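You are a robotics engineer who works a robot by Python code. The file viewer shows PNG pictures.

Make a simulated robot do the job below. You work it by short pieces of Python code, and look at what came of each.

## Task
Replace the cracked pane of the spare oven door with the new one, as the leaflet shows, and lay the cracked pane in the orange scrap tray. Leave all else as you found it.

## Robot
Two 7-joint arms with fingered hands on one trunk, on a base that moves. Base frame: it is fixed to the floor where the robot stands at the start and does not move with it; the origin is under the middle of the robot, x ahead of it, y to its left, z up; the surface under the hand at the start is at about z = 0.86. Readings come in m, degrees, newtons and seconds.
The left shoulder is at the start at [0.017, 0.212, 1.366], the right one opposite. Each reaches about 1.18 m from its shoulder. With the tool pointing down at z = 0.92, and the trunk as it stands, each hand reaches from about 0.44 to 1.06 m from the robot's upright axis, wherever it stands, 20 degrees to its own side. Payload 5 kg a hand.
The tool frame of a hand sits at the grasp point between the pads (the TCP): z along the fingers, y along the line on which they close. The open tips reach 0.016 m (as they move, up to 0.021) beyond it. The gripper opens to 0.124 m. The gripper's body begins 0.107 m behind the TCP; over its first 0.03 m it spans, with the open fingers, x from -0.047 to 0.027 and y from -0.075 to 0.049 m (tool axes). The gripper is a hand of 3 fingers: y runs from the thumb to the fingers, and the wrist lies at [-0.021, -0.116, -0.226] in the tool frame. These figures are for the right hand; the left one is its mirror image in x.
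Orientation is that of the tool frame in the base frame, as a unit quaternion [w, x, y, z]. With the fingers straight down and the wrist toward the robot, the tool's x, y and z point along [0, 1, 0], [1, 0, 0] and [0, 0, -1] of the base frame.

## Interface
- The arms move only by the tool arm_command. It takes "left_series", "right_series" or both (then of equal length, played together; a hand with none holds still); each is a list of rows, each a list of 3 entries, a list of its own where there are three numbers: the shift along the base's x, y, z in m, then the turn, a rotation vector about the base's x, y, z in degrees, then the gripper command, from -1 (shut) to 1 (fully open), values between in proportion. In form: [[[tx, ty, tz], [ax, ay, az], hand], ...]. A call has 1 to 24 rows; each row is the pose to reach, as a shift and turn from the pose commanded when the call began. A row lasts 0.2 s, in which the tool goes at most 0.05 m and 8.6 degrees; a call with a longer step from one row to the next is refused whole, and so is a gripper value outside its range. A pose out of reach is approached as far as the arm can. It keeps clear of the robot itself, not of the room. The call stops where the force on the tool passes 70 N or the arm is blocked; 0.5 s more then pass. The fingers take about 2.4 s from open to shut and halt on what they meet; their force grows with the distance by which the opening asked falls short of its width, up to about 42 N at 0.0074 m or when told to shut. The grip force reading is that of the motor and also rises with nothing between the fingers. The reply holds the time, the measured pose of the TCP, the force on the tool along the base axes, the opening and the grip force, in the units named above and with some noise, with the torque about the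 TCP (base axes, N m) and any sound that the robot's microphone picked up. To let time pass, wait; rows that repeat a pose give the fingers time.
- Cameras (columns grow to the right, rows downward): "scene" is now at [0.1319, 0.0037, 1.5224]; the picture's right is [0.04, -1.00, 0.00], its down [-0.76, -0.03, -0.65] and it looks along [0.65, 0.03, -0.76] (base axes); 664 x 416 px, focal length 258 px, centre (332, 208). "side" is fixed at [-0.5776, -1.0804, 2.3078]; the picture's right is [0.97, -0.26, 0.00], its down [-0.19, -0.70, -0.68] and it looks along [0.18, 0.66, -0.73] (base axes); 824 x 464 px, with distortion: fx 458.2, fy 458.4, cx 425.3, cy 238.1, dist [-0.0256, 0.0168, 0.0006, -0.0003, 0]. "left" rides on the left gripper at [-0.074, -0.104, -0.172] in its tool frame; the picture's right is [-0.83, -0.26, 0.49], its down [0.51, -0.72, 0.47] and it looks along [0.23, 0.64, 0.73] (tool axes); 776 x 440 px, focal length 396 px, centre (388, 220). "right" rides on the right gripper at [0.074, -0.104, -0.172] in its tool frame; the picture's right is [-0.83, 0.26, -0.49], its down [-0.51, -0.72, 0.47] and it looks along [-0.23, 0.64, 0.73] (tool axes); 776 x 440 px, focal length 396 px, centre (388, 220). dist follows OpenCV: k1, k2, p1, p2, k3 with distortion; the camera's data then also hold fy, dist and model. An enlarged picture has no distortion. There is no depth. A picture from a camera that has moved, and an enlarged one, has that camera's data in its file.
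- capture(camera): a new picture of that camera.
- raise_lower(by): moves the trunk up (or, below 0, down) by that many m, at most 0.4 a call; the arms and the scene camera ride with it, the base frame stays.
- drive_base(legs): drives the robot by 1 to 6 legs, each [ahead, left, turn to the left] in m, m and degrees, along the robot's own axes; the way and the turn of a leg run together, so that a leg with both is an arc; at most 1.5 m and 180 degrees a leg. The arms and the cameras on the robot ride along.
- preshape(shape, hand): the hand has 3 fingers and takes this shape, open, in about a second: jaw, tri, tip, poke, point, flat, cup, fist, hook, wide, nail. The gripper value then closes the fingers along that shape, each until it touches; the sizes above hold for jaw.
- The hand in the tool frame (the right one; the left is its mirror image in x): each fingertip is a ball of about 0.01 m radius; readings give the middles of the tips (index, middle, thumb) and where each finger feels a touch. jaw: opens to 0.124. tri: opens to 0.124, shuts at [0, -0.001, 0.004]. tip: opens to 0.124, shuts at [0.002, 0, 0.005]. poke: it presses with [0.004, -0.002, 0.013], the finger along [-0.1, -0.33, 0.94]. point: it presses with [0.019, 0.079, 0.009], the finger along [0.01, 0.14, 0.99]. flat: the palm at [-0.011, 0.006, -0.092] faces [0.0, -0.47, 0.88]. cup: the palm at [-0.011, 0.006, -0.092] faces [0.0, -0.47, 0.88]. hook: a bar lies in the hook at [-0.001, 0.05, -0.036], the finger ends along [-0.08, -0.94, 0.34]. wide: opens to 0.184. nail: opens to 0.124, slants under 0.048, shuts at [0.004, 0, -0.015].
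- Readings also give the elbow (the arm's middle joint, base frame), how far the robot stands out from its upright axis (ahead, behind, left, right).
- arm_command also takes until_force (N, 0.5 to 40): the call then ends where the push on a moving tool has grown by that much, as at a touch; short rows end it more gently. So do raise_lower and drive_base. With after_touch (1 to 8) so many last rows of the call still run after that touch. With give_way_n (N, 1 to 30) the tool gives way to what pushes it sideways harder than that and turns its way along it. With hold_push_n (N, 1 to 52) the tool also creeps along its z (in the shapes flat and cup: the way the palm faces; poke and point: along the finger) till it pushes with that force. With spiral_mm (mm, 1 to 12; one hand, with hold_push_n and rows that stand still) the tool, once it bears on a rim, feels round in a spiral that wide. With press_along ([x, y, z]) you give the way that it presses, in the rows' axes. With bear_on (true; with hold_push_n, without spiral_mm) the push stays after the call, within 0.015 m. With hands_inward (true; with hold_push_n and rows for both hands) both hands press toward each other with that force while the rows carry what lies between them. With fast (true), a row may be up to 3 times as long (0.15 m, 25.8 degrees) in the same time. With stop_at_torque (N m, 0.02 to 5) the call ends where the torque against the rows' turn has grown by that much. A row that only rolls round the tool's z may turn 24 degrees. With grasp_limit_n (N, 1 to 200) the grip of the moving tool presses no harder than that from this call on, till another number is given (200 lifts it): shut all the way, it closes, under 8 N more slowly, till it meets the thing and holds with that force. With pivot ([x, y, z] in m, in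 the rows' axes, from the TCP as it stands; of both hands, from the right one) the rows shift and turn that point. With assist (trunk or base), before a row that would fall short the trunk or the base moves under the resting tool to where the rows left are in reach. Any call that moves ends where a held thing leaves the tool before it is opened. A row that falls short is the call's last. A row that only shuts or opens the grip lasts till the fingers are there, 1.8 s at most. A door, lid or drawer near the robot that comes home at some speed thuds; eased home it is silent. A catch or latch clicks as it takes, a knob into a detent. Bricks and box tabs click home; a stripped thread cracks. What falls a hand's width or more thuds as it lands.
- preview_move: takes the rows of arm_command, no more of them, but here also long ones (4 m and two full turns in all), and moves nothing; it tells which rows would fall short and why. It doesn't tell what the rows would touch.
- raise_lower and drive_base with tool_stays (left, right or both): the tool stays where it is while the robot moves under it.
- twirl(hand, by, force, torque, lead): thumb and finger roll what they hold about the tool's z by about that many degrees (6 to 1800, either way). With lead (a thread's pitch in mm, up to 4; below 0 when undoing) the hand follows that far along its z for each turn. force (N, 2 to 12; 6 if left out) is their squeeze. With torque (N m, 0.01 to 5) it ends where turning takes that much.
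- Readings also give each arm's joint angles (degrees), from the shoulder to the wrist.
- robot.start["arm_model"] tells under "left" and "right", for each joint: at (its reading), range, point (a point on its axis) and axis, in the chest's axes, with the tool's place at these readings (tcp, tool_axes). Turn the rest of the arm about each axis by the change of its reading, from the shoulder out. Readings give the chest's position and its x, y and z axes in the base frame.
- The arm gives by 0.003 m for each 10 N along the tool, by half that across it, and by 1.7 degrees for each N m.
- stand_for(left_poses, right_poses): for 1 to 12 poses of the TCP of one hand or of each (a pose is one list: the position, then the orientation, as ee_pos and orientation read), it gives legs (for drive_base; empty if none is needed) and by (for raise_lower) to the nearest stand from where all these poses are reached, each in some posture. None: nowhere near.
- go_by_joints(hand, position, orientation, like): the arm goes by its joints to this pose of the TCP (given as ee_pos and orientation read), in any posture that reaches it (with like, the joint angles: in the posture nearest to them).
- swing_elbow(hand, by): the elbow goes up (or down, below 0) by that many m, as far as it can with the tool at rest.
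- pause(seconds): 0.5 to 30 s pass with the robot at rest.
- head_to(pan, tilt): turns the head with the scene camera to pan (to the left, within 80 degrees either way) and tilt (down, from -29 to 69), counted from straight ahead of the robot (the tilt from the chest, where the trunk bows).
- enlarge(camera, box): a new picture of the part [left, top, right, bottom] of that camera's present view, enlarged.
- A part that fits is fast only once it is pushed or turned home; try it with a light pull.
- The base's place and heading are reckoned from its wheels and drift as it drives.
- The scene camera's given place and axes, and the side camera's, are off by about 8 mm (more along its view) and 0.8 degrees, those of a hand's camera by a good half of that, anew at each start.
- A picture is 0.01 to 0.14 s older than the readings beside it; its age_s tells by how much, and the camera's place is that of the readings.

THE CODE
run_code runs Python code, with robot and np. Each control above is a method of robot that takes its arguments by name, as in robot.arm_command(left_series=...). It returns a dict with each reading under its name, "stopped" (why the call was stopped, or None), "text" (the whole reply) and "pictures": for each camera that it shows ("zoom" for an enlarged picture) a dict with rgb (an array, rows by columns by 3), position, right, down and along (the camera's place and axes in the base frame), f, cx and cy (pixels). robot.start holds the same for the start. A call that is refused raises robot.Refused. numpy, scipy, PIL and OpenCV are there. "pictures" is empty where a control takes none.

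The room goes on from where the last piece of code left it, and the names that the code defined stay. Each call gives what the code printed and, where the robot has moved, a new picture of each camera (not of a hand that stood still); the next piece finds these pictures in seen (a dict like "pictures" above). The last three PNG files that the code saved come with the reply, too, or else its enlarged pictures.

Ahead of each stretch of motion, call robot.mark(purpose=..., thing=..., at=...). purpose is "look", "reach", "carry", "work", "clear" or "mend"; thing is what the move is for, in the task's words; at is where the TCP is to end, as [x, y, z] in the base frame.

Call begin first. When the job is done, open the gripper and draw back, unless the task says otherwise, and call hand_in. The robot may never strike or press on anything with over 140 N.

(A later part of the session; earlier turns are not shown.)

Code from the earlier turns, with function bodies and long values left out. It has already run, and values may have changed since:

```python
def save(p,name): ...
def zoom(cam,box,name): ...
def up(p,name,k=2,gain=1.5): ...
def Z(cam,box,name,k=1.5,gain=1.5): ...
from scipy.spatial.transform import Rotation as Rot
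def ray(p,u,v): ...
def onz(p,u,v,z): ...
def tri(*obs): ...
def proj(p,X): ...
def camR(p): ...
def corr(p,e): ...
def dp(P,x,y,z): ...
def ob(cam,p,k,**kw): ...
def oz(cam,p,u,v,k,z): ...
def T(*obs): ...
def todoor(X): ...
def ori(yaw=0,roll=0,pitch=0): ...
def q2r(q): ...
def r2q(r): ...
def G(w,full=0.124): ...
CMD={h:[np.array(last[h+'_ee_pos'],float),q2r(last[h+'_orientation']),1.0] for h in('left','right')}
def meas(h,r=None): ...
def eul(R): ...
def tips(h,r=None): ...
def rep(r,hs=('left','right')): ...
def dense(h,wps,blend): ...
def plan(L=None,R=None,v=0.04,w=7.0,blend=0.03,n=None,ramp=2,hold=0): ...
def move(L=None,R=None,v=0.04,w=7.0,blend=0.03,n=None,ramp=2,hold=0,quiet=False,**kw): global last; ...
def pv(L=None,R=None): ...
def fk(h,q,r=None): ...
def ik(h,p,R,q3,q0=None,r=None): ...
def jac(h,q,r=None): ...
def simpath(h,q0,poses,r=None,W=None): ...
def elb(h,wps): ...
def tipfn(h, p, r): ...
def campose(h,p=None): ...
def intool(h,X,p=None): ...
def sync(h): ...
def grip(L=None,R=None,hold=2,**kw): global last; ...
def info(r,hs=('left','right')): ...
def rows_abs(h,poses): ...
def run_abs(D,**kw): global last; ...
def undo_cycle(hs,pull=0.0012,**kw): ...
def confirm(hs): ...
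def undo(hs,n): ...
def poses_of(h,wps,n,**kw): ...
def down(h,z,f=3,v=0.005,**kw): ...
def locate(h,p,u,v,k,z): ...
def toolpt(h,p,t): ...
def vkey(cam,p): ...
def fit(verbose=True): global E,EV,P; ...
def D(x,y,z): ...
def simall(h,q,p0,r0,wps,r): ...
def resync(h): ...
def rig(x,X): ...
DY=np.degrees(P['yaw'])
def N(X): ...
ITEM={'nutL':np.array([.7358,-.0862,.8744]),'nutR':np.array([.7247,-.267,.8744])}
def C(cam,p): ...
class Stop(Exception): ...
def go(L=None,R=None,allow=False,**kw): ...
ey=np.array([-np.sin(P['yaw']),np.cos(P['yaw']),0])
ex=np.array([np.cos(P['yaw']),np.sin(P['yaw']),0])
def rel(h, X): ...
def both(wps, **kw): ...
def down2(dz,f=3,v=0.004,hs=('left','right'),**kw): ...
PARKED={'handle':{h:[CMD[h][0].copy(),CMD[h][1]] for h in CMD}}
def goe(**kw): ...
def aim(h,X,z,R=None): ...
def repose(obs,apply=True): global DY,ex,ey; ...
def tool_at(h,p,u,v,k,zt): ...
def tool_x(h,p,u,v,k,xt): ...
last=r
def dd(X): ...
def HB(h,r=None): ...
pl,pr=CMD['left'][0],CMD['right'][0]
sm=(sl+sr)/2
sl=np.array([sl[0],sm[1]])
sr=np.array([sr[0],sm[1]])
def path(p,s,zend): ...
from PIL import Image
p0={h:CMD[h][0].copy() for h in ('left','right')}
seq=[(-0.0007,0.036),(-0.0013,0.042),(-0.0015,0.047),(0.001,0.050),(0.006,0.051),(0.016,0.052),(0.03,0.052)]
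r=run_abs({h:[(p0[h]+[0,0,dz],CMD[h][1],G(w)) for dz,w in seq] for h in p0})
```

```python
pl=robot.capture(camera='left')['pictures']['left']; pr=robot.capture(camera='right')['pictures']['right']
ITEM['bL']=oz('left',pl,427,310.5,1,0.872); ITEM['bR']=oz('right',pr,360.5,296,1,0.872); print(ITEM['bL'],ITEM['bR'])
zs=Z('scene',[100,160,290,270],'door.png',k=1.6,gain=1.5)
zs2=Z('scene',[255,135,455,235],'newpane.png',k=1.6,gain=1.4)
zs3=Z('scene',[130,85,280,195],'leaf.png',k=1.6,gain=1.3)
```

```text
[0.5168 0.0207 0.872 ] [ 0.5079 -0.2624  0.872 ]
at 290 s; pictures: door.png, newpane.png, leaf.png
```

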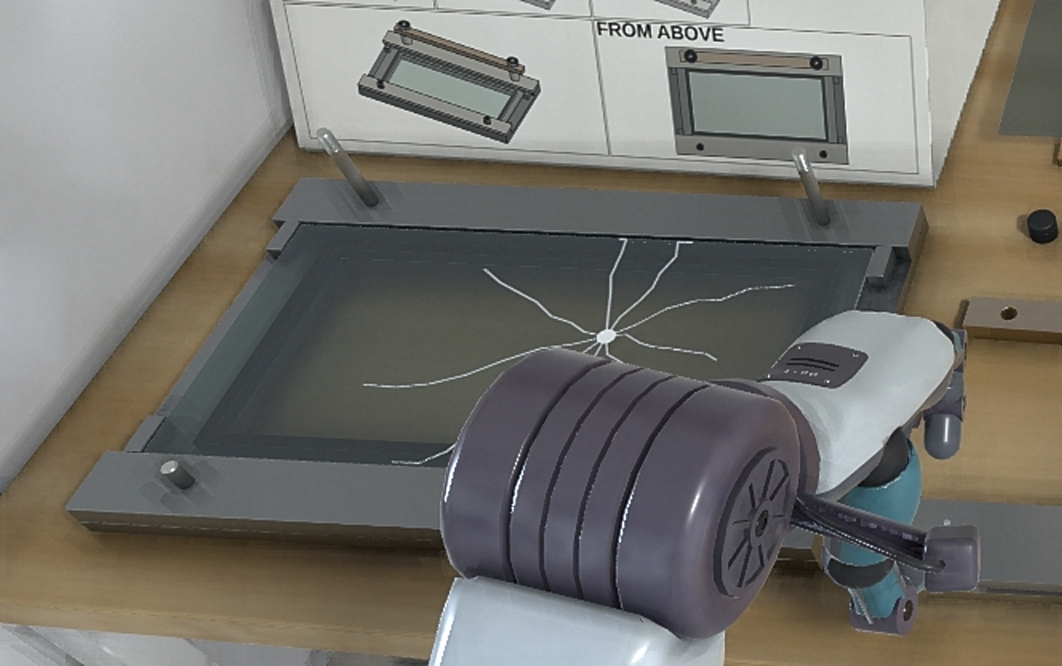

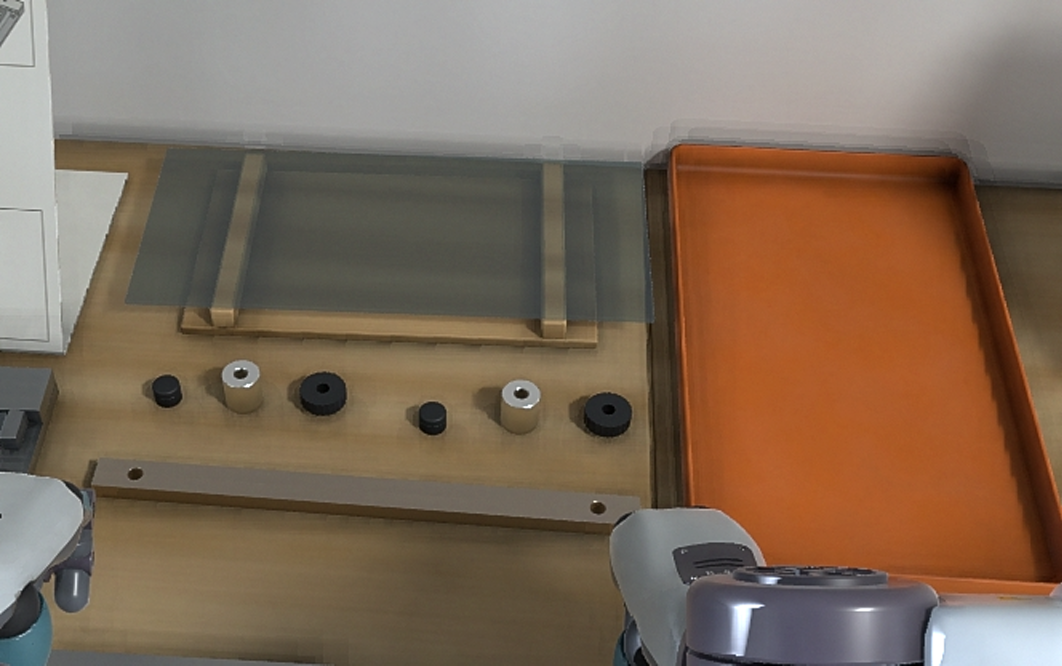

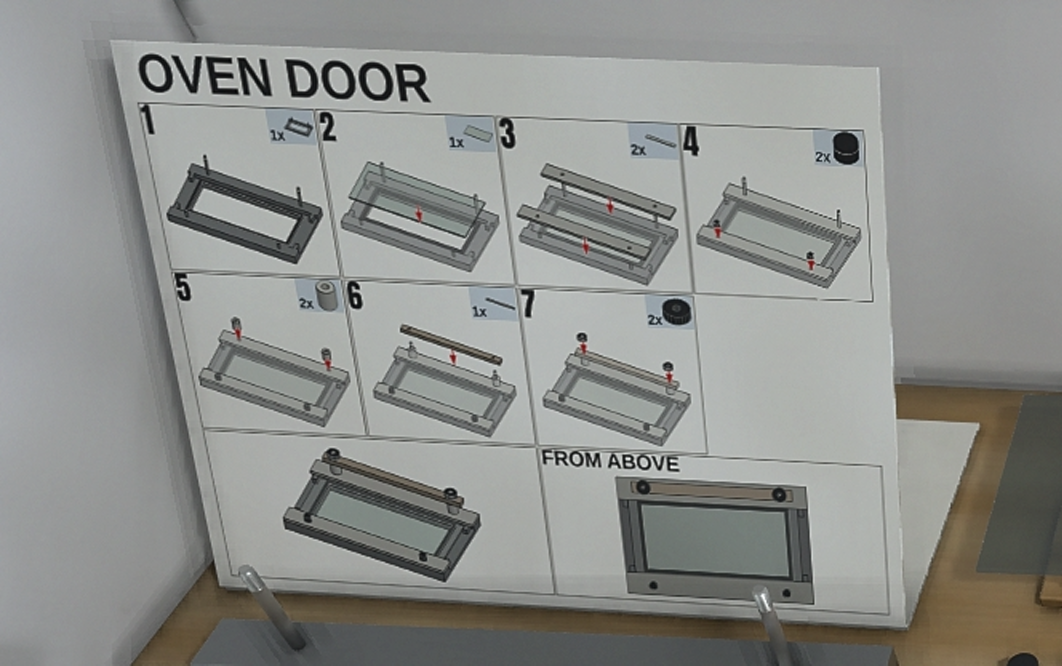

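```python
t1=Z('scene',[368,140,458,196],'tray_far.png',k=1.8,gain=1.4)
t2=Z('scene',[372,185,467,245],'tray_near.png',k=1.8,gain=1.4)
t3=Z('right',[440,10,640,130],'tray_r.png',k=1.5,gain=1.4)
print(t1['rgb'].shape,t1['f'],t2['rgb'].shape,t3['rgb'].shape)
```

```text
(416, 664, 3) 1904.9 (416, 664, 3) (440, 776, 3)
at 290 s; pictures: tray_far.png, tray_near.png, tray_r.png
```

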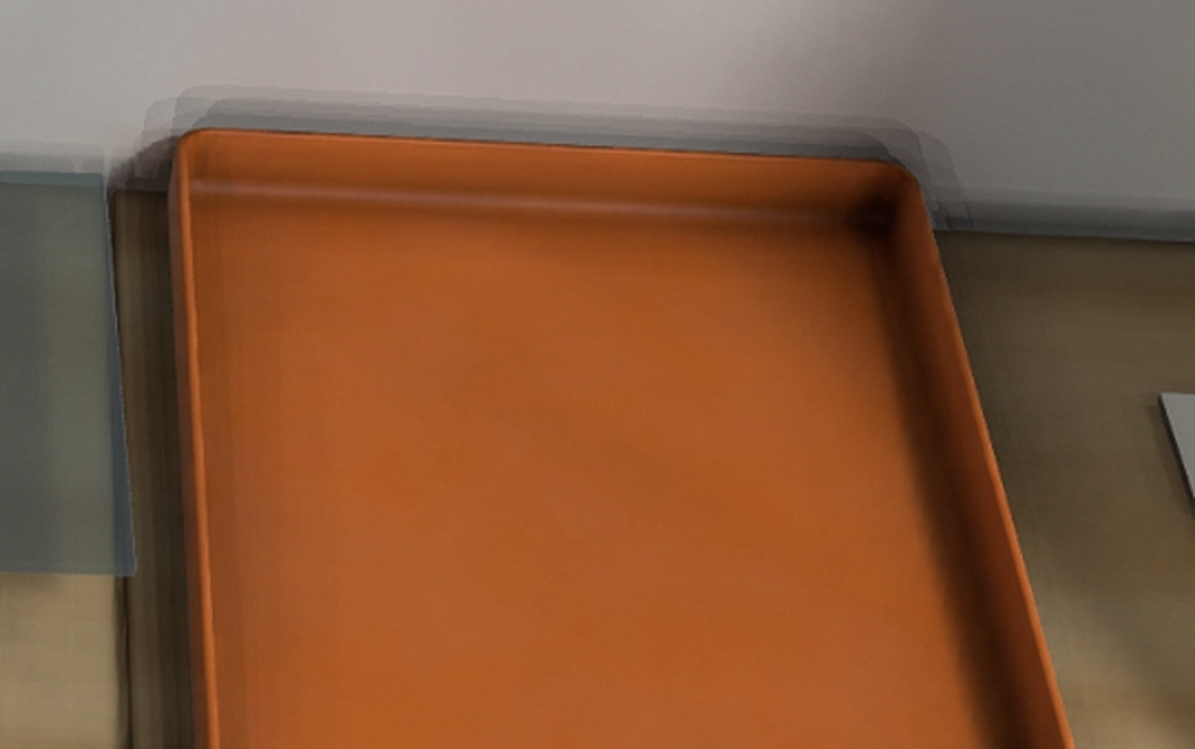

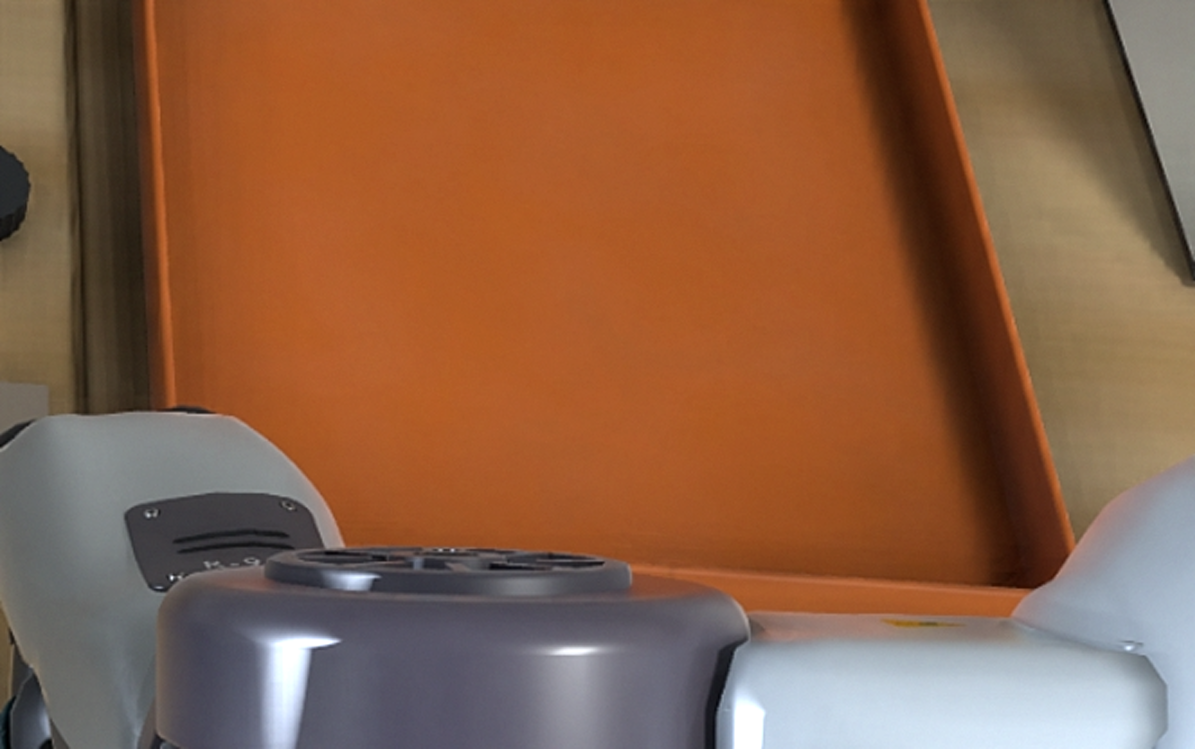

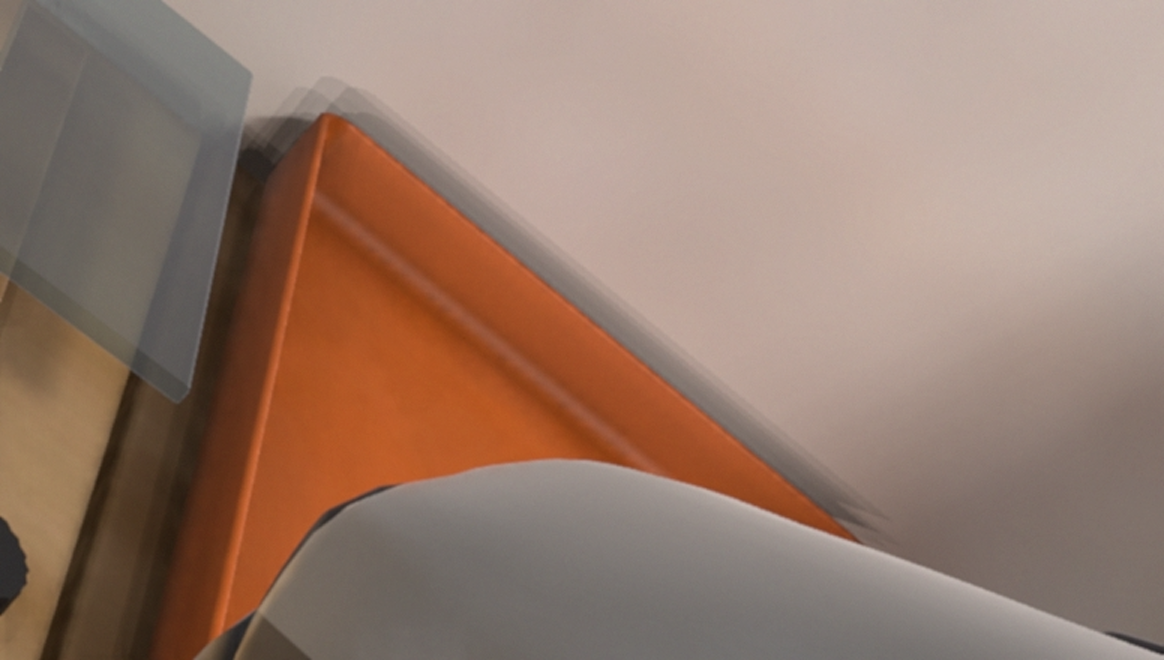

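```python
k=1.8
for nm,p,uv in [('L rim inner far',t1,(188,170)),('L rim inner mid',t1,(218,740)),('R rim inner far',t1,(914,190)),('R rim inner mid',t1,(1066,740)),('far rim L',t1,(220,131)),('far rim R',t1,(880,163)),
                ('L rim inner',t2,(155,10)),('L rim inner',t2,(175,400)),('R rim inner',t2,(922,10)),('R rim inner',t2,(1065,530)),('near rim',t2,(700,569)),('near rim',t2,(1010,588))]:
    print(nm,[oz('scene',p,*uv,k,z)[:2] for z in (0.884,0.888,0.892)])
print('far floor', oz('scene',t1,220,192,k,0.865), oz('scene',t1,850,222,k,0.865))
print('corner tri',T(('scene',t1,186,134,k),('right',t3,328,115,1.5)))
print('pane FR tri',T(('scene',t1,105,175,k),('right',t3,252,73,1.5)))
print('pane NR tri',T(('scene',t1,135,571,k),('right',t3,188,389,1.5)))
for nm,uv in dict(NL=(125,302),NR=(652,321),FR=(644,162),FL=(165,148)).items(): print(nm,oz('scene',zs2,*uv,1.6,0.886))
print('pane NR',oz('right',t3,188,389,1.5,0.886),'FR',oz('right',t3,252,73,1.5,0.886))
print('rim by right cam',oz('right',t3,218,630,1.5,0.888),oz('right',t3,322,130,1.5,0.888))
```

```text
L rim inner far [array([ 0.9631, -0.3275]), array([ 0.9578, -0.3265]), array([ 0.9526, -0.3255])]
L rim inner mid [array([ 0.7332, -0.3167]), array([ 0.7294, -0.3158]), array([ 0.7256, -0.3149])]
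R rim inner far [array([ 0.9615, -0.5379]), array([ 0.9563, -0.5355]), array([ 0.9511, -0.5332])]
R rim inner mid [array([ 0.7416, -0.5284]), array([ 0.7377, -0.5261]), array([ 0.7339, -0.5239])]
far rim L [array([ 0.9821, -0.3384]), array([ 0.9767, -0.3374]), array([ 0.9714, -0.3363])]
far rim R [array([ 0.9739, -0.5306]), array([ 0.9686, -0.5284]), array([ 0.9633, -0.5261])]
L rim inner [array([ 0.7792, -0.3194]), array([ 0.7751, -0.3184]), array([ 0.771 , -0.3175])]
L rim inner [array([ 0.6416, -0.3128]), array([ 0.6384, -0.3119]), array([ 0.6352, -0.311 ])]
R rim inner [array([ 0.7874, -0.5301]), array([ 0.7833, -0.5278]), array([ 0.7792, -0.5256])]
R rim inner [array([ 0.6103, -0.5223]), array([ 0.6073, -0.5201]), array([ 0.6043, -0.5179])]
near rim [array([ 0.5952, -0.4329]), array([ 0.5923, -0.4312]), array([ 0.5894, -0.4296])]
near rim [array([ 0.5927, -0.5049]), array([ 0.5898, -0.5028]), array([ 0.5869, -0.5007])]
far floor [ 0.9777 -0.3409  0.865 ] [ 0.9704 -0.5266  0.865 ]
corner tri (array([ 0.9864, -0.3285,  0.8797]), [0.0008, 0.0008])
pane FR tri (array([ 0.9593, -0.3018,  0.8846]), [0.0011, 0.0011])
pane NR tri (array([ 0.7917, -0.2991,  0.8857]), [0.0008, 0.0008])
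NL [0.7958 0.0499 0.886 ]
NR [ 0.7913 -0.2984  0.886 ]
FR [ 0.9582 -0.3039  0.886 ]
FL [0.9617 0.05   0.886 ]
pane NR [ 0.7914 -0.2983  0.886 ] FR [ 0.9552 -0.2999  0.886 ]
rim by right cam [ 0.7178 -0.3113  0.888 ] [ 0.948  -0.3205  0.888 ]
at 290 s; pictures: none, as the robot has not moved
```

```python
print('DY',DY, 'wall pts',oz('scene',zs,2,490,1.6,0.86),oz('scene',zs,290,130,1.6,0.86))
FLt=np.array([0.0035,0.0715,0.0045]); FRt=np.array([0.002,0.0,0.003])
def panepose(c,yaw,gap=0.0,tiltL=8,rollR=8,half=0.176,r=0.0105):
    # TCP poses of both hands with the ball middles level with c, gap outside the pane's ends
    Rz=Rot.from_euler('z',yaw,degrees=True); RL=ori(yaw+90,0,tiltL); RR=ori(yaw,rollR,0)
    return (np.array(c)+Rz.apply([0,half+r+gap,0])-RL.apply(FLt),RL),(np.array(c)+Rz.apply([0,-half-r-gap,0])-RR.apply(FRt),RR)
l,r_=panepose(D(0,0,0.8825),DY); print(l[0],r_[0],'right wrist dir',r_[1].apply([0,0,-1]),'left thumb',l[0]+l[1].apply([0,-0.072,0.002]))
seqs=[panepose(D(0,0,0.91),DY,0.005),panepose(D(0,0,0.8825),DY),panepose([0.61,0.0,0.91],DY),panepose([0.64,-0.41,0.89],-2.7),panepose([0.877,-0.126,0.884],-1.0),panepose([0.75,-0.126,0.91],-1.0)]
pv(L=[s[0] for s in seqs],R=[s[1] for s in seqs])
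elb('left',[s[0] for s in seqs]); elb('right',[s[1] for s in seqs])
print(robot.start['arm_model']['left'])
```

```text
DY -1.1528230002864535 wall pts [0.5261 0.5442 0.86  ] [0.8072 0.5291 0.86  ]
[0.6269 0.4011 0.8969] [0.6172 0.096  0.8852] right wrist dir [-0.0028 -0.1391  0.9903] left thumb [0.6254 0.3296 0.9049]
every row is in reach
left fingertips at the last pose, as now bent (base frame): [[0.76, 0.027, 0.932], [0.743, -0.006, 0.982], [0.757, -0.045, 0.943]]
right fingertips at the last pose, as now bent (base frame): [[0.783, -0.315, 0.925], [0.743, -0.336, 0.968], [0.71, -0.313, 0.926]]
   left [ 16.   9.  12. 120.  -9. -97.  30.] elbow [0.1   0.113 0.903] wrist [0.471 0.169 1.14 ]
   left [  36.   13.   24.   93.  -26. -105.   52.] elbow [0.249 0.148 0.965] wrist [0.604 0.323 1.164]
   left [  35.   12.   24.   92.  -26. -104.   53.] elbow [0.244 0.144 0.961] wrist [0.604 0.321 1.15 ]
   left [  34.   12.   24.   92.  -26. -103.   53.] elbow [0.24  0.14  0.958] wrist [0.604 0.318 1.136]
   left [  32.    3.   16.  102.  -33. -111.   58.] elbow [0.227 0.061 0.938] wrist [0.598 0.176 1.15 ]
   left [  30.   -6.    6.  106.  -42. -116.   63.] elbow [ 0.217 -0.017  0.935] wrist [0.593 0.033 1.164]
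   left [  31.  -19.   -7.   98.  -50. -118.   76.] elbow [ 0.212 -0.128  0.96 ] wrist [ 0.608 -0.171  1.154]
   left [  36.  -32.  -13.   77.  -54. -115.   94.] elbow [ 0.225 -0.228  1.021] wrist [ 0.624 -0.376  1.144]
   left [  48.  -22.   -2.   68.  -47. -109.   88.] elbow [ 0.319 -0.148  1.041] wrist [ 0.742 -0.234  1.141]
   left [ 64. -11.   6.  43. -41. -97.  89.] elbow [ 0.419 -0.057  1.12 ] wrist [ 0.86  -0.093  1.138]
   left [  53.  -12.    4.   64.  -43. -105.   82.] elbow [ 0.365 -0.071  1.053] wrist [ 0.796 -0.093  1.151]
   left [  46.  -13.    2.   79.  -45. -111.   77.] elbow [ 0.317 -0.079  1.011] wrist [ 0.733 -0.093  1.164]
   right [ 72.  25. -92. 115.  22. -87.  95.] elbow [ 0.409 -0.567  1.154] wrist [ 0.438 -0.125  1.125]
   right [ 73.   5. -88.  92.  26. -82.  93.] elbow [ 0.443 -0.398  1.148] wrist [0.5   0.041 1.133]
   right [ 72.   4. -89.  91.  25. -81.  93.] elbow [ 0.439 -0.395  1.143] wrist [0.5   0.043 1.119]
   right [ 71.   4. -90.  90.  24. -80.  93.] elbow [ 0.436 -0.391  1.137] wrist [0.5   0.046 1.106]
   right [ 72.  21. -89. 105.  25. -79.  92.] elbow [ 0.42  -0.532  1.151] wrist [ 0.495 -0.097  1.119]
   right [ 72.  38. -88. 116.  27. -74.  89.] elbow [ 0.368 -0.662  1.183] wrist [ 0.489 -0.239  1.133]
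   right [ 72.  60. -88. 117.  32. -55.  79.] elbow [ 0.254 -0.79   1.242] wrist [ 0.501 -0.442  1.123]
   right [ 74.  74. -91. 106.  47. -35.  58.] elbow [ 0.161 -0.844  1.295] wrist [ 0.513 -0.646  1.113]
   right [ 77.  54. -89.  94.  46. -44.  62.] elbow [ 0.299 -0.76   1.247] wrist [ 0.635 -0.506  1.11 ]
   right [ 80.  32. -89.  72.  50. -46.  59.] elbow [ 0.413 -0.62   1.223] wrist [ 0.757 -0.365  1.107]
   right [ 79.  39. -89.  86.  44. -50.  66.] elbow [ 0.385 -0.665  1.228] wrist [ 0.694 -0.365  1.12 ]
   right [ 78.  44. -89.  98.  40. -55.  73.] elbow [ 0.358 -0.701  1.232] wrist [ 0.63  -0.365  1.133]
{'at': [5.39, 19.09, 36.0, 139.1, 37.79, -105.8, -6.94], 'range': [[-66.0, 170.0], [-23.0, 147.0], [-147.0, 147.0], [2.0, 144.0], [-164.0, 164.0], [-115.0, 115.0], [-172.0, 172.0]], 'point': [[0.02, 0.128, 0.0], [0.02, 0.2117, 0.0], [0.0327, 0.2587, -0.135], [0.0907, 0.3881, -0.4405], [0.1775, 0.4274, -0.3301], [0.3122, 0.4624, -0.064], [0.3526, 0.4623, -0.1014]], 'axis': [[0.0, -1.0, 0.0], [0.9956, 0.0, 0.0939], [-0.0887, -0.327, 0.9408], [0.6101, -0.7645, -0.2082], [-0.4485, -0.1165, -0.8861], [0.0818, -0.9927, 0.0891], [-0.7343, 0.0004, 0.6788]], 'slides': [False, False, False, False, False, False, False], 'tcp': [0.4663, 0.4409, -0.2653], 'tool_axes': [[0.0002, 1.0, -0.0004], [0.984, -0.0001, 0.1779], [0.1779, -0.0004, -0.984]]}
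at 290 s; pictures: scene, side
```

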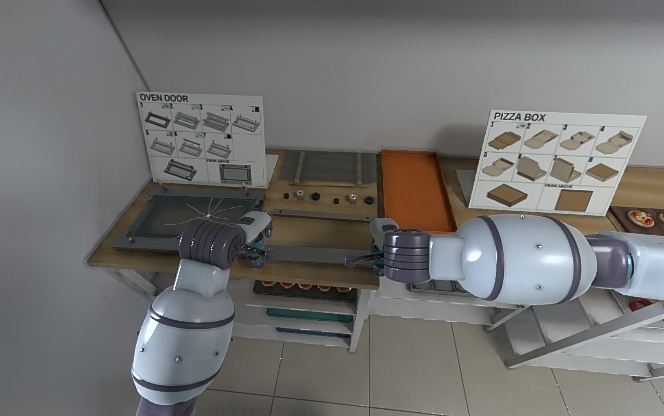

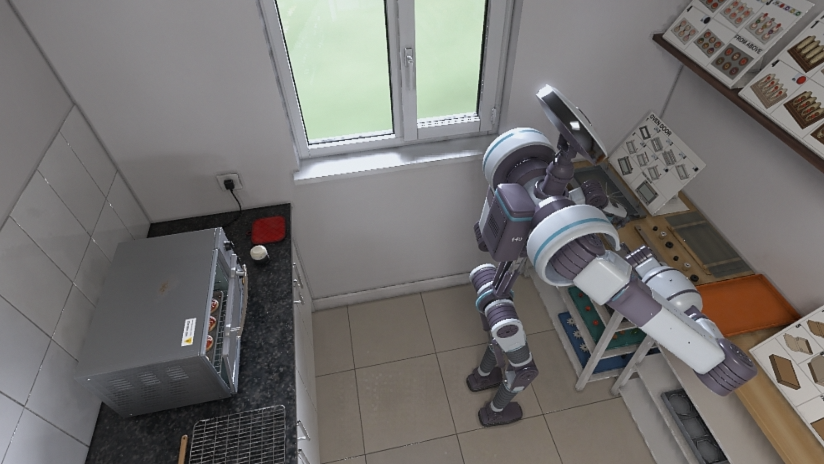

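```python
l,r_=panepose(D(0,0,0.912),DY,0.005)
robot.mark(purpose='reach',thing='cracked pane',at=r_[0].tolist())
last=robot.preshape(shape='jaw',hand='left'); CMD['left'][2]=1.0
last=robot.preshape(shape='tip',hand='right'); CMD['right'][2]=1.0
print(last['left_fingertips'],last['right_fingertips'])
r=goe(L=[([0.53,0.08,0.96],ori(20,0,0),1.0),([0.59,0.29,0.965],ori(75,0,6),1.0),(l[0]+[0,0,0.02],l[1],1.0),(l[0],l[1],1.0)],
      R=[([0.52,-0.25,0.94],ori(DY,0,-2),1.0),([0.58,-0.04,0.945],ori(DY,5,0),G(0.08)),(r_[0]+[0,0,0.02],r_[1],G(0.06)),(r_[0],r_[1],G(0.06))],v=0.04,w=7,grasp_limit_n=200)
print(r['left_fingertips'],r['right_fingertips'],r['stands out'],r['left_joint angles'])
```

```text
[[-0.0078, 0.0708, 0.0036], [0.0149, 0.0714, 0.0051], [-0.0003, -0.0718, 0.0021]] [[0.0009, 0.0699, 0.0041], [-0.0125, -0.0043, -0.0569], [0.002, -0.0709, 0.0027]]
  left [0.6293 0.4071 0.9262] [88.65 -0.05  7.9 ] F [-0.6, 0.1, -0.8] T [-0.02, 0.01, 0.0] w 0.1153 gf 0.1 idx [-0.0078  0.0708  0.0036] th [-0.0003 -0.0718  0.0021] elb [0.24 0.17 0.97]
  right [0.6161 0.0892 0.9134] [-0.83  7.83  0.2 ] F [0.3, -0.7, -0.3] T [0.02, 0.01, -0.02] w 0.0587 gf 0.1 idx [-0.0002  0.0386  0.0044] th [ 0.0006 -0.0398  0.0036] elb [ 0.44 -0.4   1.16]
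[[-0.0078, 0.0708, 0.0036], [0.0149, 0.0714, 0.0051], [-0.0003, -0.0718, 0.0021]] [[-0.0002, 0.0386, 0.0044], [-0.0127, -0.0043, -0.0554], [0.0006, -0.0398, 0.0036]] [0.713, 0.26, 0.692, 0.293] [34.9, 15.2, 21.0, 92.9, -22.8, -106.7, 54.4]
at 298 s; pictures: scene, right, left, side
```

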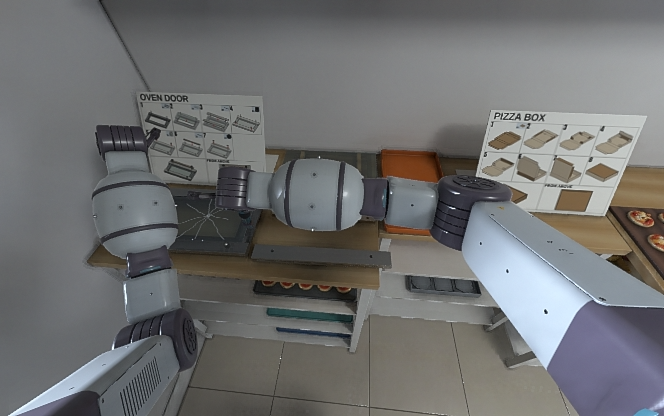

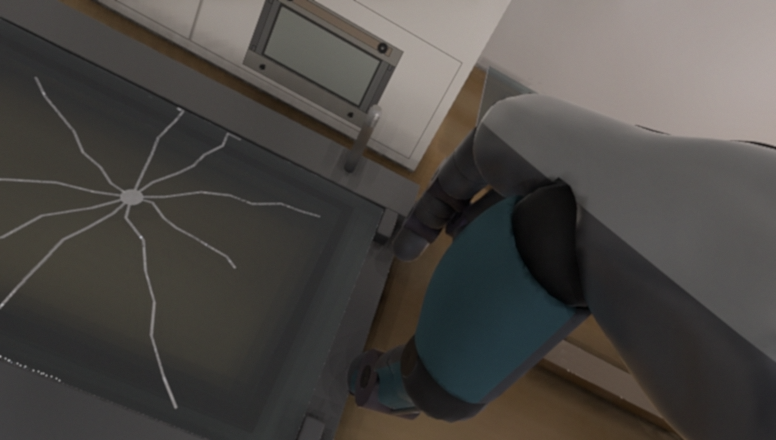

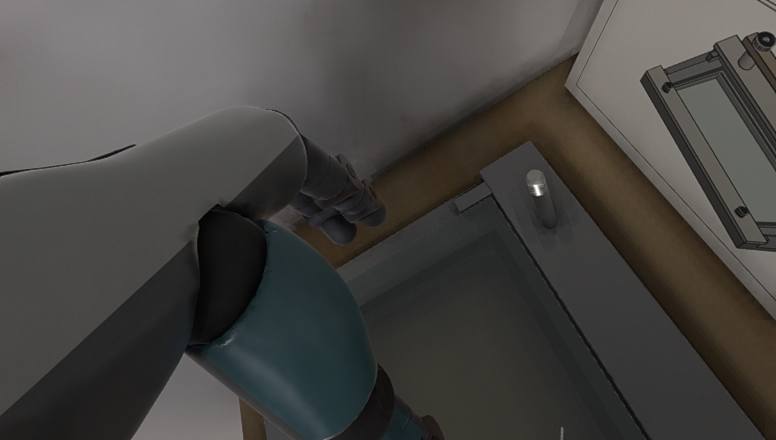

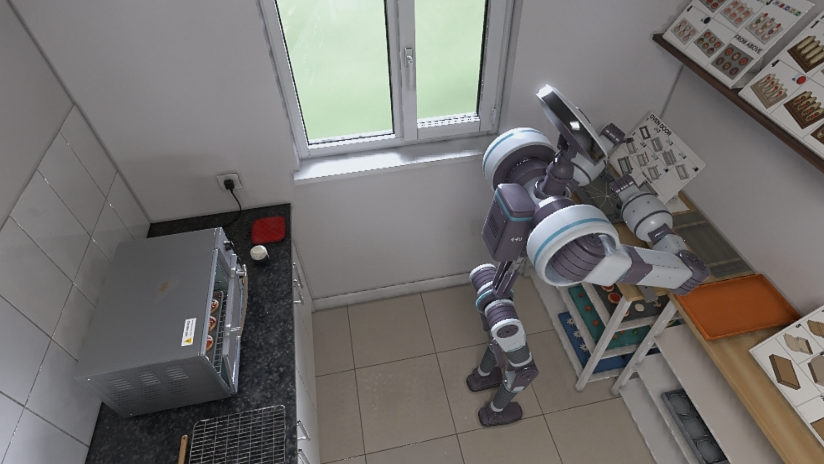

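```python
a1=Z('left',[320,130,580,310],'aL.png',k=1.6,gain=2.6)
a2=Z('right',[230,170,470,440],'aR.png',k=1.6,gain=2.6)
a3=Z('right',[330,170,450,290],'aR2.png',k=1.6,gain=2.8)
print(a2['rgb'].shape)
```

```text
(440, 776, 3)
at 302 s; pictures: aL.png, aR.png, aR2.png
```

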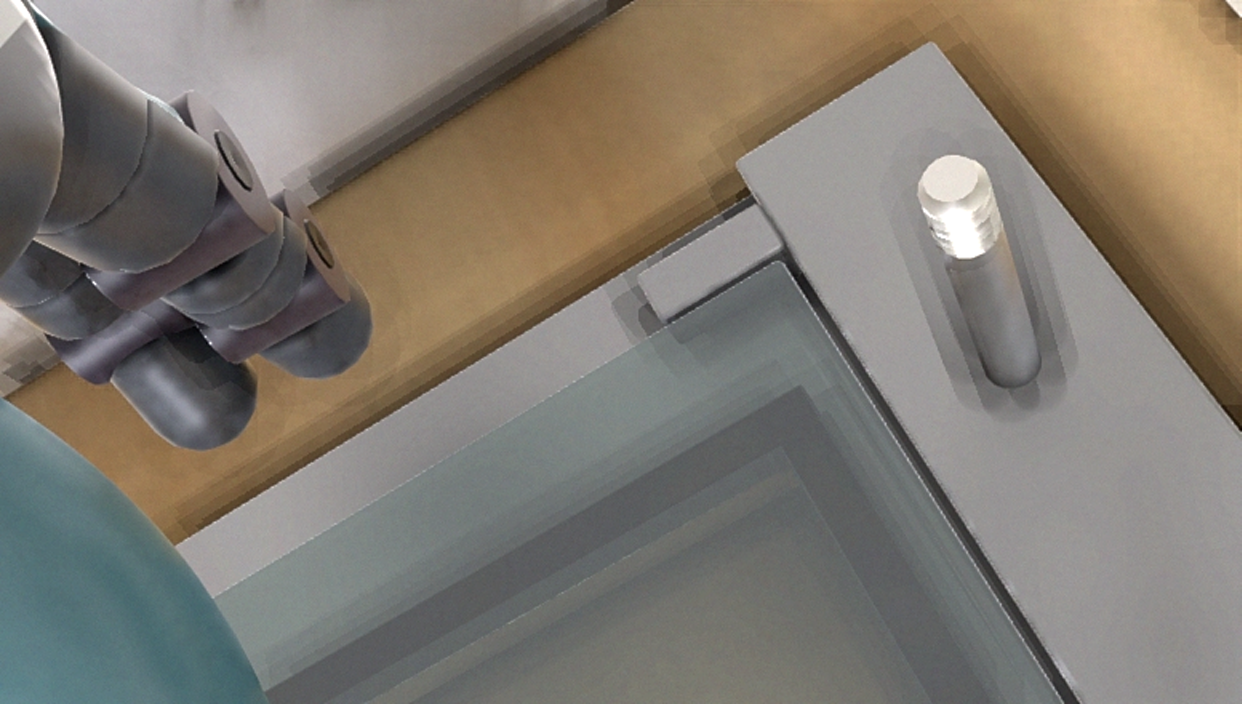

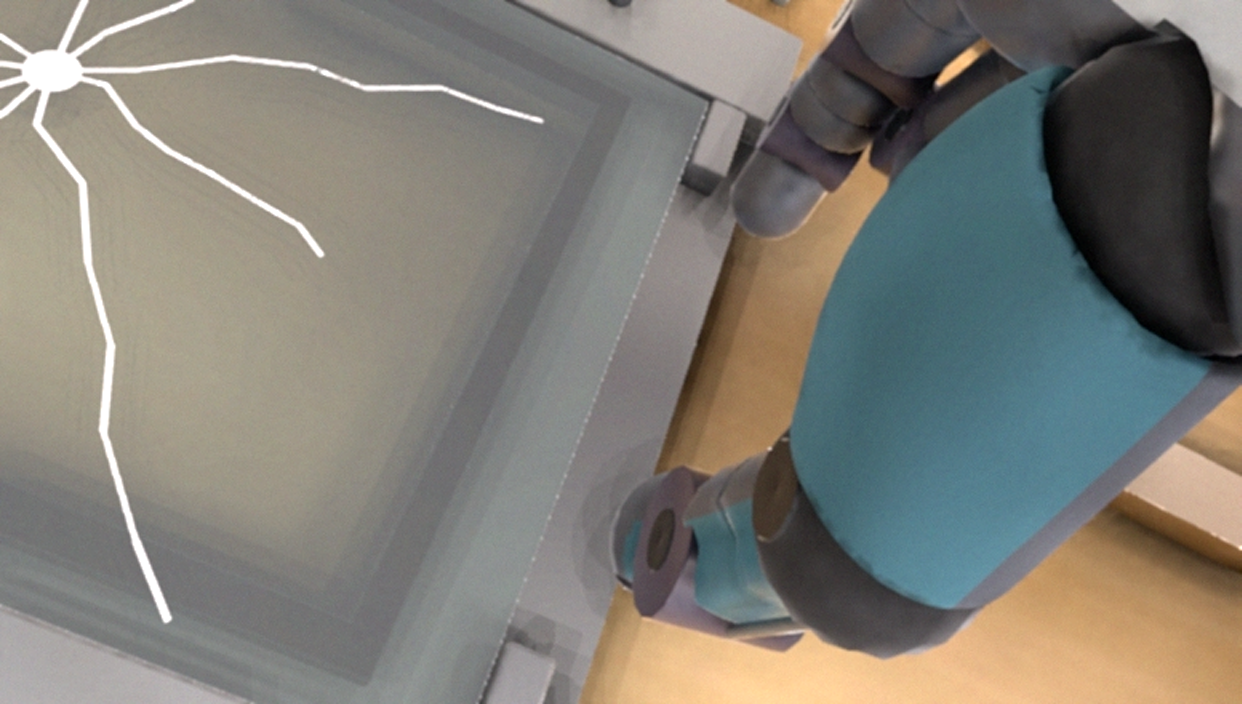

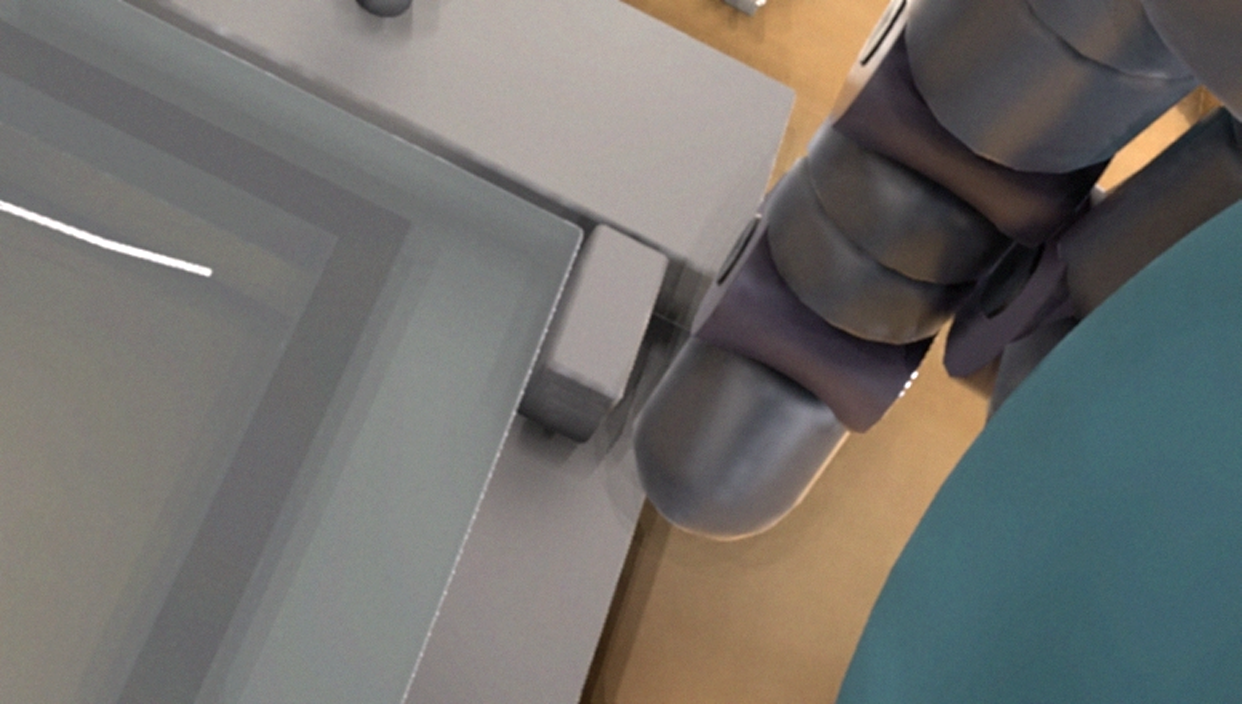

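```python
k=1.6
def dz_(cam,p,u,v,z,k=1.6): return np.round(dd(oz(cam,p,u,v,k,z)),4)
print('L pane corner',dz_('left',a1,779,261,0.8845),'edge',dz_('left',a1,216,597,0.8845),'rail corner in',dz_('left',a1,737,165,0.885),'out',dz_('left',a1,932,42,0.885),'stud top',dz_('left',a1,951,178,0.942),'stud foot',dz_('left',a1,1014,366,0.885))
for z in (0.870,0.872,0.874,0.876): print(' floor edge z',z,dz_('left',a1,180,543,z),dz_('left',a1,620,275,z),'| R',dz_('right',a2,728,245,z),dz_('right',a2,582,700,z))
print('R pane corner',dz_('right',a3,581,231,0.8845),'edge',dz_('right',a3,404,700,0.8845),dz_('right',a2,480,700,0.8845),'near edge',dz_('right',a2,250,700,0.8845),'rail out',dz_('right',a3,793,94,0.885))
print('stop top',dz_('right',a3,550,368,0.884),dz_('right',a3,617,398,0.884),'stop foot',[dz_('right',a3,586,443,z) for z in (0.872,0.874)],'near stop',dz_('right',a2,508,642,0.884),dz_('right',a2,556,661,0.884))
for h in ('left','right'):
    pp,Rt=campose(h); 
    for t in last[h+'_fingertips']: print(h,np.round(todoor(pp+Rt.apply(t)),4))
    print(CMD[h][0],pp,meas(h)[0])
# fingertip ball radius from the picture
pp,Rt=campose('right',a3); c=pp+Rt.apply(last['right_fingertips'][0]); pc=C('right',a3); print('proj',proj(pc,c)*k,'r',90/k/pc['f']*np.linalg.norm(c-pc['position']))
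```

```text
L pane corner [0.081  0.1739] edge [-0.0305  0.1733] rail corner in [0.0835 0.193 ] out [0.1192 0.1935] stud top [0.1013 0.1407] stud foot [0.101  0.1394]
 floor edge z 0.87 [-0.0412  0.1952] [0.0568 0.1955] | R [ 0.0478 -0.1975] [-0.064  -0.1983]
 floor edge z 0.872 [-0.0403  0.194 ] [0.0569 0.1943] | R [ 0.0465 -0.1971] [-0.0643 -0.1978]
 floor edge z 0.874 [-0.0393  0.1927] [0.0571 0.1931] | R [ 0.0451 -0.1966] [-0.0648 -0.1974]
 floor edge z 0.876 [-0.0383  0.1916] [0.0573 0.1919] | R [ 0.0436 -0.1962] [-0.0652 -0.197 ]
R pane corner [ 0.0766 -0.1766] edge [ 0.0096 -0.177 ] [-0.0728 -0.1774] near edge [-0.0851 -0.1416] rail out [ 0.1138 -0.1961]
stop top [ 0.0563 -0.179 ] [ 0.0567 -0.1876] stop foot [array([ 0.0579, -0.1881]), array([ 0.0564, -0.1878])] near stop [-0.0624 -0.1785] [-0.0622 -0.1881]
left [0.0138 0.1917 0.9128]
left [-0.0089  0.1922  0.9112]
left [0.0057 0.0507 0.9339]
[0.627  0.4061 0.9264] [0.6292 0.4069 0.9261] [0.6281 0.4071 0.9277]
right [ 0.0376 -0.1951  0.9088]
right [-0.0049 -0.2159  0.9665]
right [-0.0408 -0.1949  0.91  ]
[0.6171 0.091  0.9147] [0.6161 0.0892 0.9133] [0.6172 0.091  0.9145]
proj [724.9842 449.6664] r 0.009212230639887155
at 304 s; pictures: none, as the robot has not moved
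```

```python
tl=CMD['left'][0]-0.002*ex-0.005*ey; tr=CMD['right'][0]-0.002*ex+0.0045*ey
tl[2]-=0.024; tr[2]-=0.0225
robot.mark(purpose='reach',thing='cracked pane',at=(tr-[0,0,0.005]).tolist())
r=goe(L=[(tl,)],R=[(tr,)],v=0.012,ramp=1)
r=down2(0.009,f=2.5,v=0.002)
for h in ('left','right'):
    pp,Rt=campose(h); print(h,[np.round(todoor(pp+Rt.apply(t)),4) for t in last[h+'_fingertips']],CMD[h][0])
```

```text
left [0.6257 0.4025 0.9016] [88.75 -0.05  7.9 ] F [0.1, 0.4, 0.2] T [0.01, -0.03, -0.04] w 0.1153 gf 0.0 idx [-0.0078  0.0708  0.0036] th [-0.0003 -0.0718  0.0021] elb [0.23 0.16 0.96]
  right [0.6154 0.0949 0.8924] [-0.76  7.95  0.17] F [0.5, 0.5, 1.0] T [0.01, 0.01, 0.01] w 0.0587 gf 0.0 idx [0.0003 0.0394 0.0051] th [ 0.0006 -0.0398  0.0036] elb [ 0.44 -0.39  1.15]
down: stopped in row 5 (right hand): the force on the tool changed by as much as 
  left [0.6268 0.4016 0.8972] [88.65 -0.07  7.9 ] F [0.8, 0.1, -0.5] T [0.02, 0.02, -0.01] w 0.115 gf 0.1 idx [-0.0078  0.0708  0.0036] th [-0.0003 -0.0718  0.0021] elb [0.23 0.16 0.96]
  right [0.6161 0.0948 0.8879] [-0.77  7.87  0.23] F [0.3, -0.3, -0.2] T [-0.04, 0.03, -0.02] w 0.0599 gf 0.0 idx [0.0003 0.0394 0.0051] th [-0.0005 -0.0419  0.004 ] elb [ 0.44 -0.39  1.14]
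   > right_touch: [-, -, [-0.0076, -0.0439, 0.0156]]
left [array([0.0114, 0.1863, 0.8838]), array([-0.0122,  0.1875,  0.8832]), array([0.0034, 0.0453, 0.9048])] [0.6249 0.4012 0.8975]
right [array([ 0.0383, -0.1889,  0.8828]), array([-0.005 , -0.2103,  0.9411]), array([-0.043 , -0.1904,  0.8841])] [0.6152 0.0956 0.8872]
at 311 s; pictures: scene, right, left, side
```

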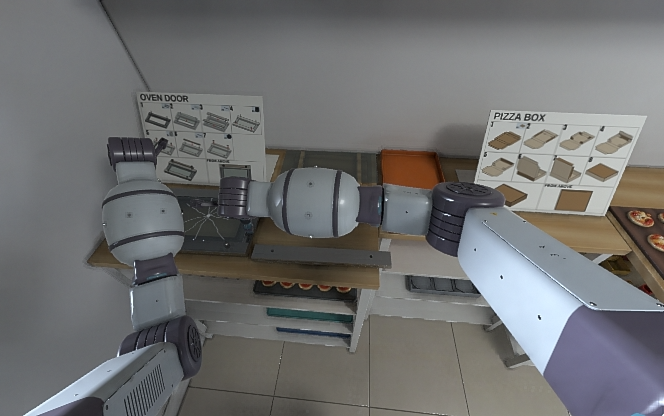

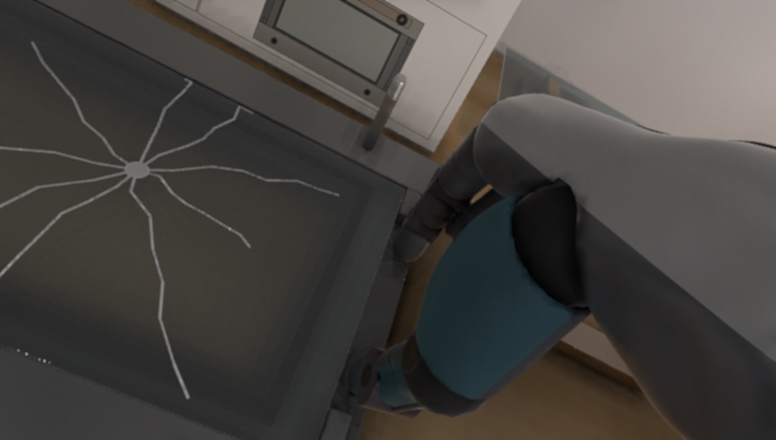

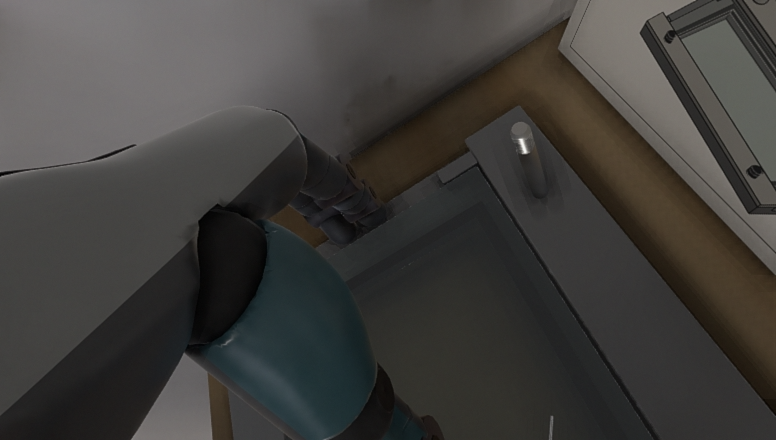

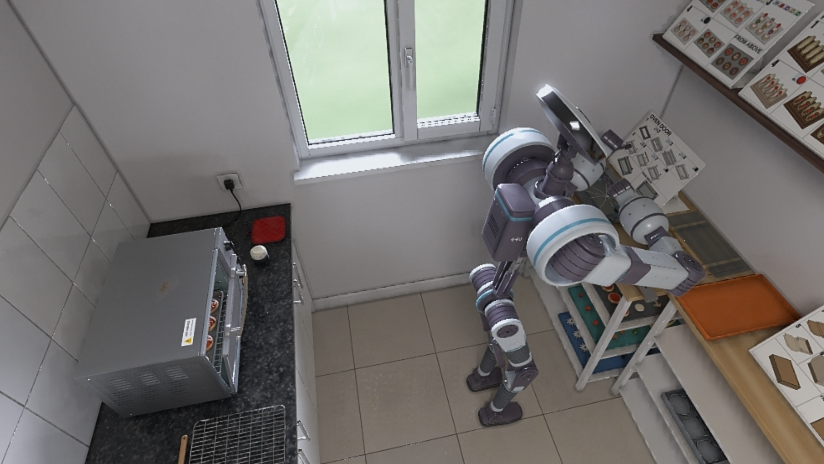

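```python
robot.mark(purpose='reach',thing='cracked pane',at=(CMD['left'][0]-[0,0,0.002]).tolist())
r=down2(0.005,f=2.0,v=0.00125,hs=('left',))
print(np.round(todoor(campose('left')[0]+campose('left')[1].apply(FLt)),4))
robot.mark(purpose='work',thing='cracked pane',at=(CMD['right'][0]+0.004*ey).tolist())
rowsL=[(CMD['left'][0]-s*ey+[0,0,0.0003],CMD['left'][1],1.0) for s in (0.0015,0.003,0.003,0.003,0.003,0.003)]
rowsR=[(CMD['right'][0]+s*ey+[0,0,0.0002],CMD['right'][1],CMD['right'][2]) for s in (0.001,0.002,0.002,0.002,0.002,0.002)]
r=run_abs({'left':rowsL,'right':rowsR},hands_inward=True,hold_push_n=16); info(r); print(r['left_fingertips'],r['right_fingertips'])
b1=Z('left',[270,130,480,280],'bL.png',k=1.4,gain=2.8)
b2=Z('right',[300,200,470,440],'bR.png',k=1.4,gain=2.8)
```

```text
down: stopped in row 3 (left hand): the force on the tool changed by as much as w
  left [0.6266 0.4024 0.8967] [88.61 -0.09  7.79] F [1.5, 0.5, 1.8] T [0.11, 0.01, -0.03] w 0.1154 gf 0.0 idx [-0.0078  0.0708  0.0036] th [-0.0003 -0.0718  0.0021] elb [0.23 0.16 0.96]
   > left_touch: [-, [0.0116, 0.0751, 0.0163], -]
   > right_touch: [-, -, [-0.0077, -0.0439, 0.0157]]
[0.0001 0.1877 0.8825]
  left [0.6248 0.3932 0.8993] [88.69 -0.29  6.97] F [0.68, 13.67, 0.64] T [0.39, -0.03, -0.1] w 0.1153 gf 0.2 idx [-0.0091  0.0742  0.0025] th [-0.0003 -0.0718  0.0021] elb [0.23 0.15 0.95]
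  right [0.6164 0.102  0.8868] [-0.87  7.46  0.16] F [-0.39, -15.1, 2.16] T [-0.06, -0.03, -0.09] w 0.0594 gf 0.0 idx [-0.001   0.0398  0.0047] th [-0.0028 -0.0413  0.0038] elb [ 0.44 -0.38  1.14]
   > left_touch: [[-0.0086, 0.0691, 0.0071], [0.0145, 0.0696, 0.0073], -]
   > right_touch: [[0.0057, 0.0398, 0.0069], -, [0.0047, -0.0409, 0.0055]]
[[-0.0091, 0.0742, 0.0025], [0.0156, 0.0756, 0.0034], [-0.0003, -0.0718, 0.0021]] [[-0.001, 0.0398, 0.0047], [-0.0141, -0.0038, -0.0563], [-0.0028, -0.0413, 0.0038]]
at 318 s; pictures: scene, right, left, side, bL.png, bR.png
```

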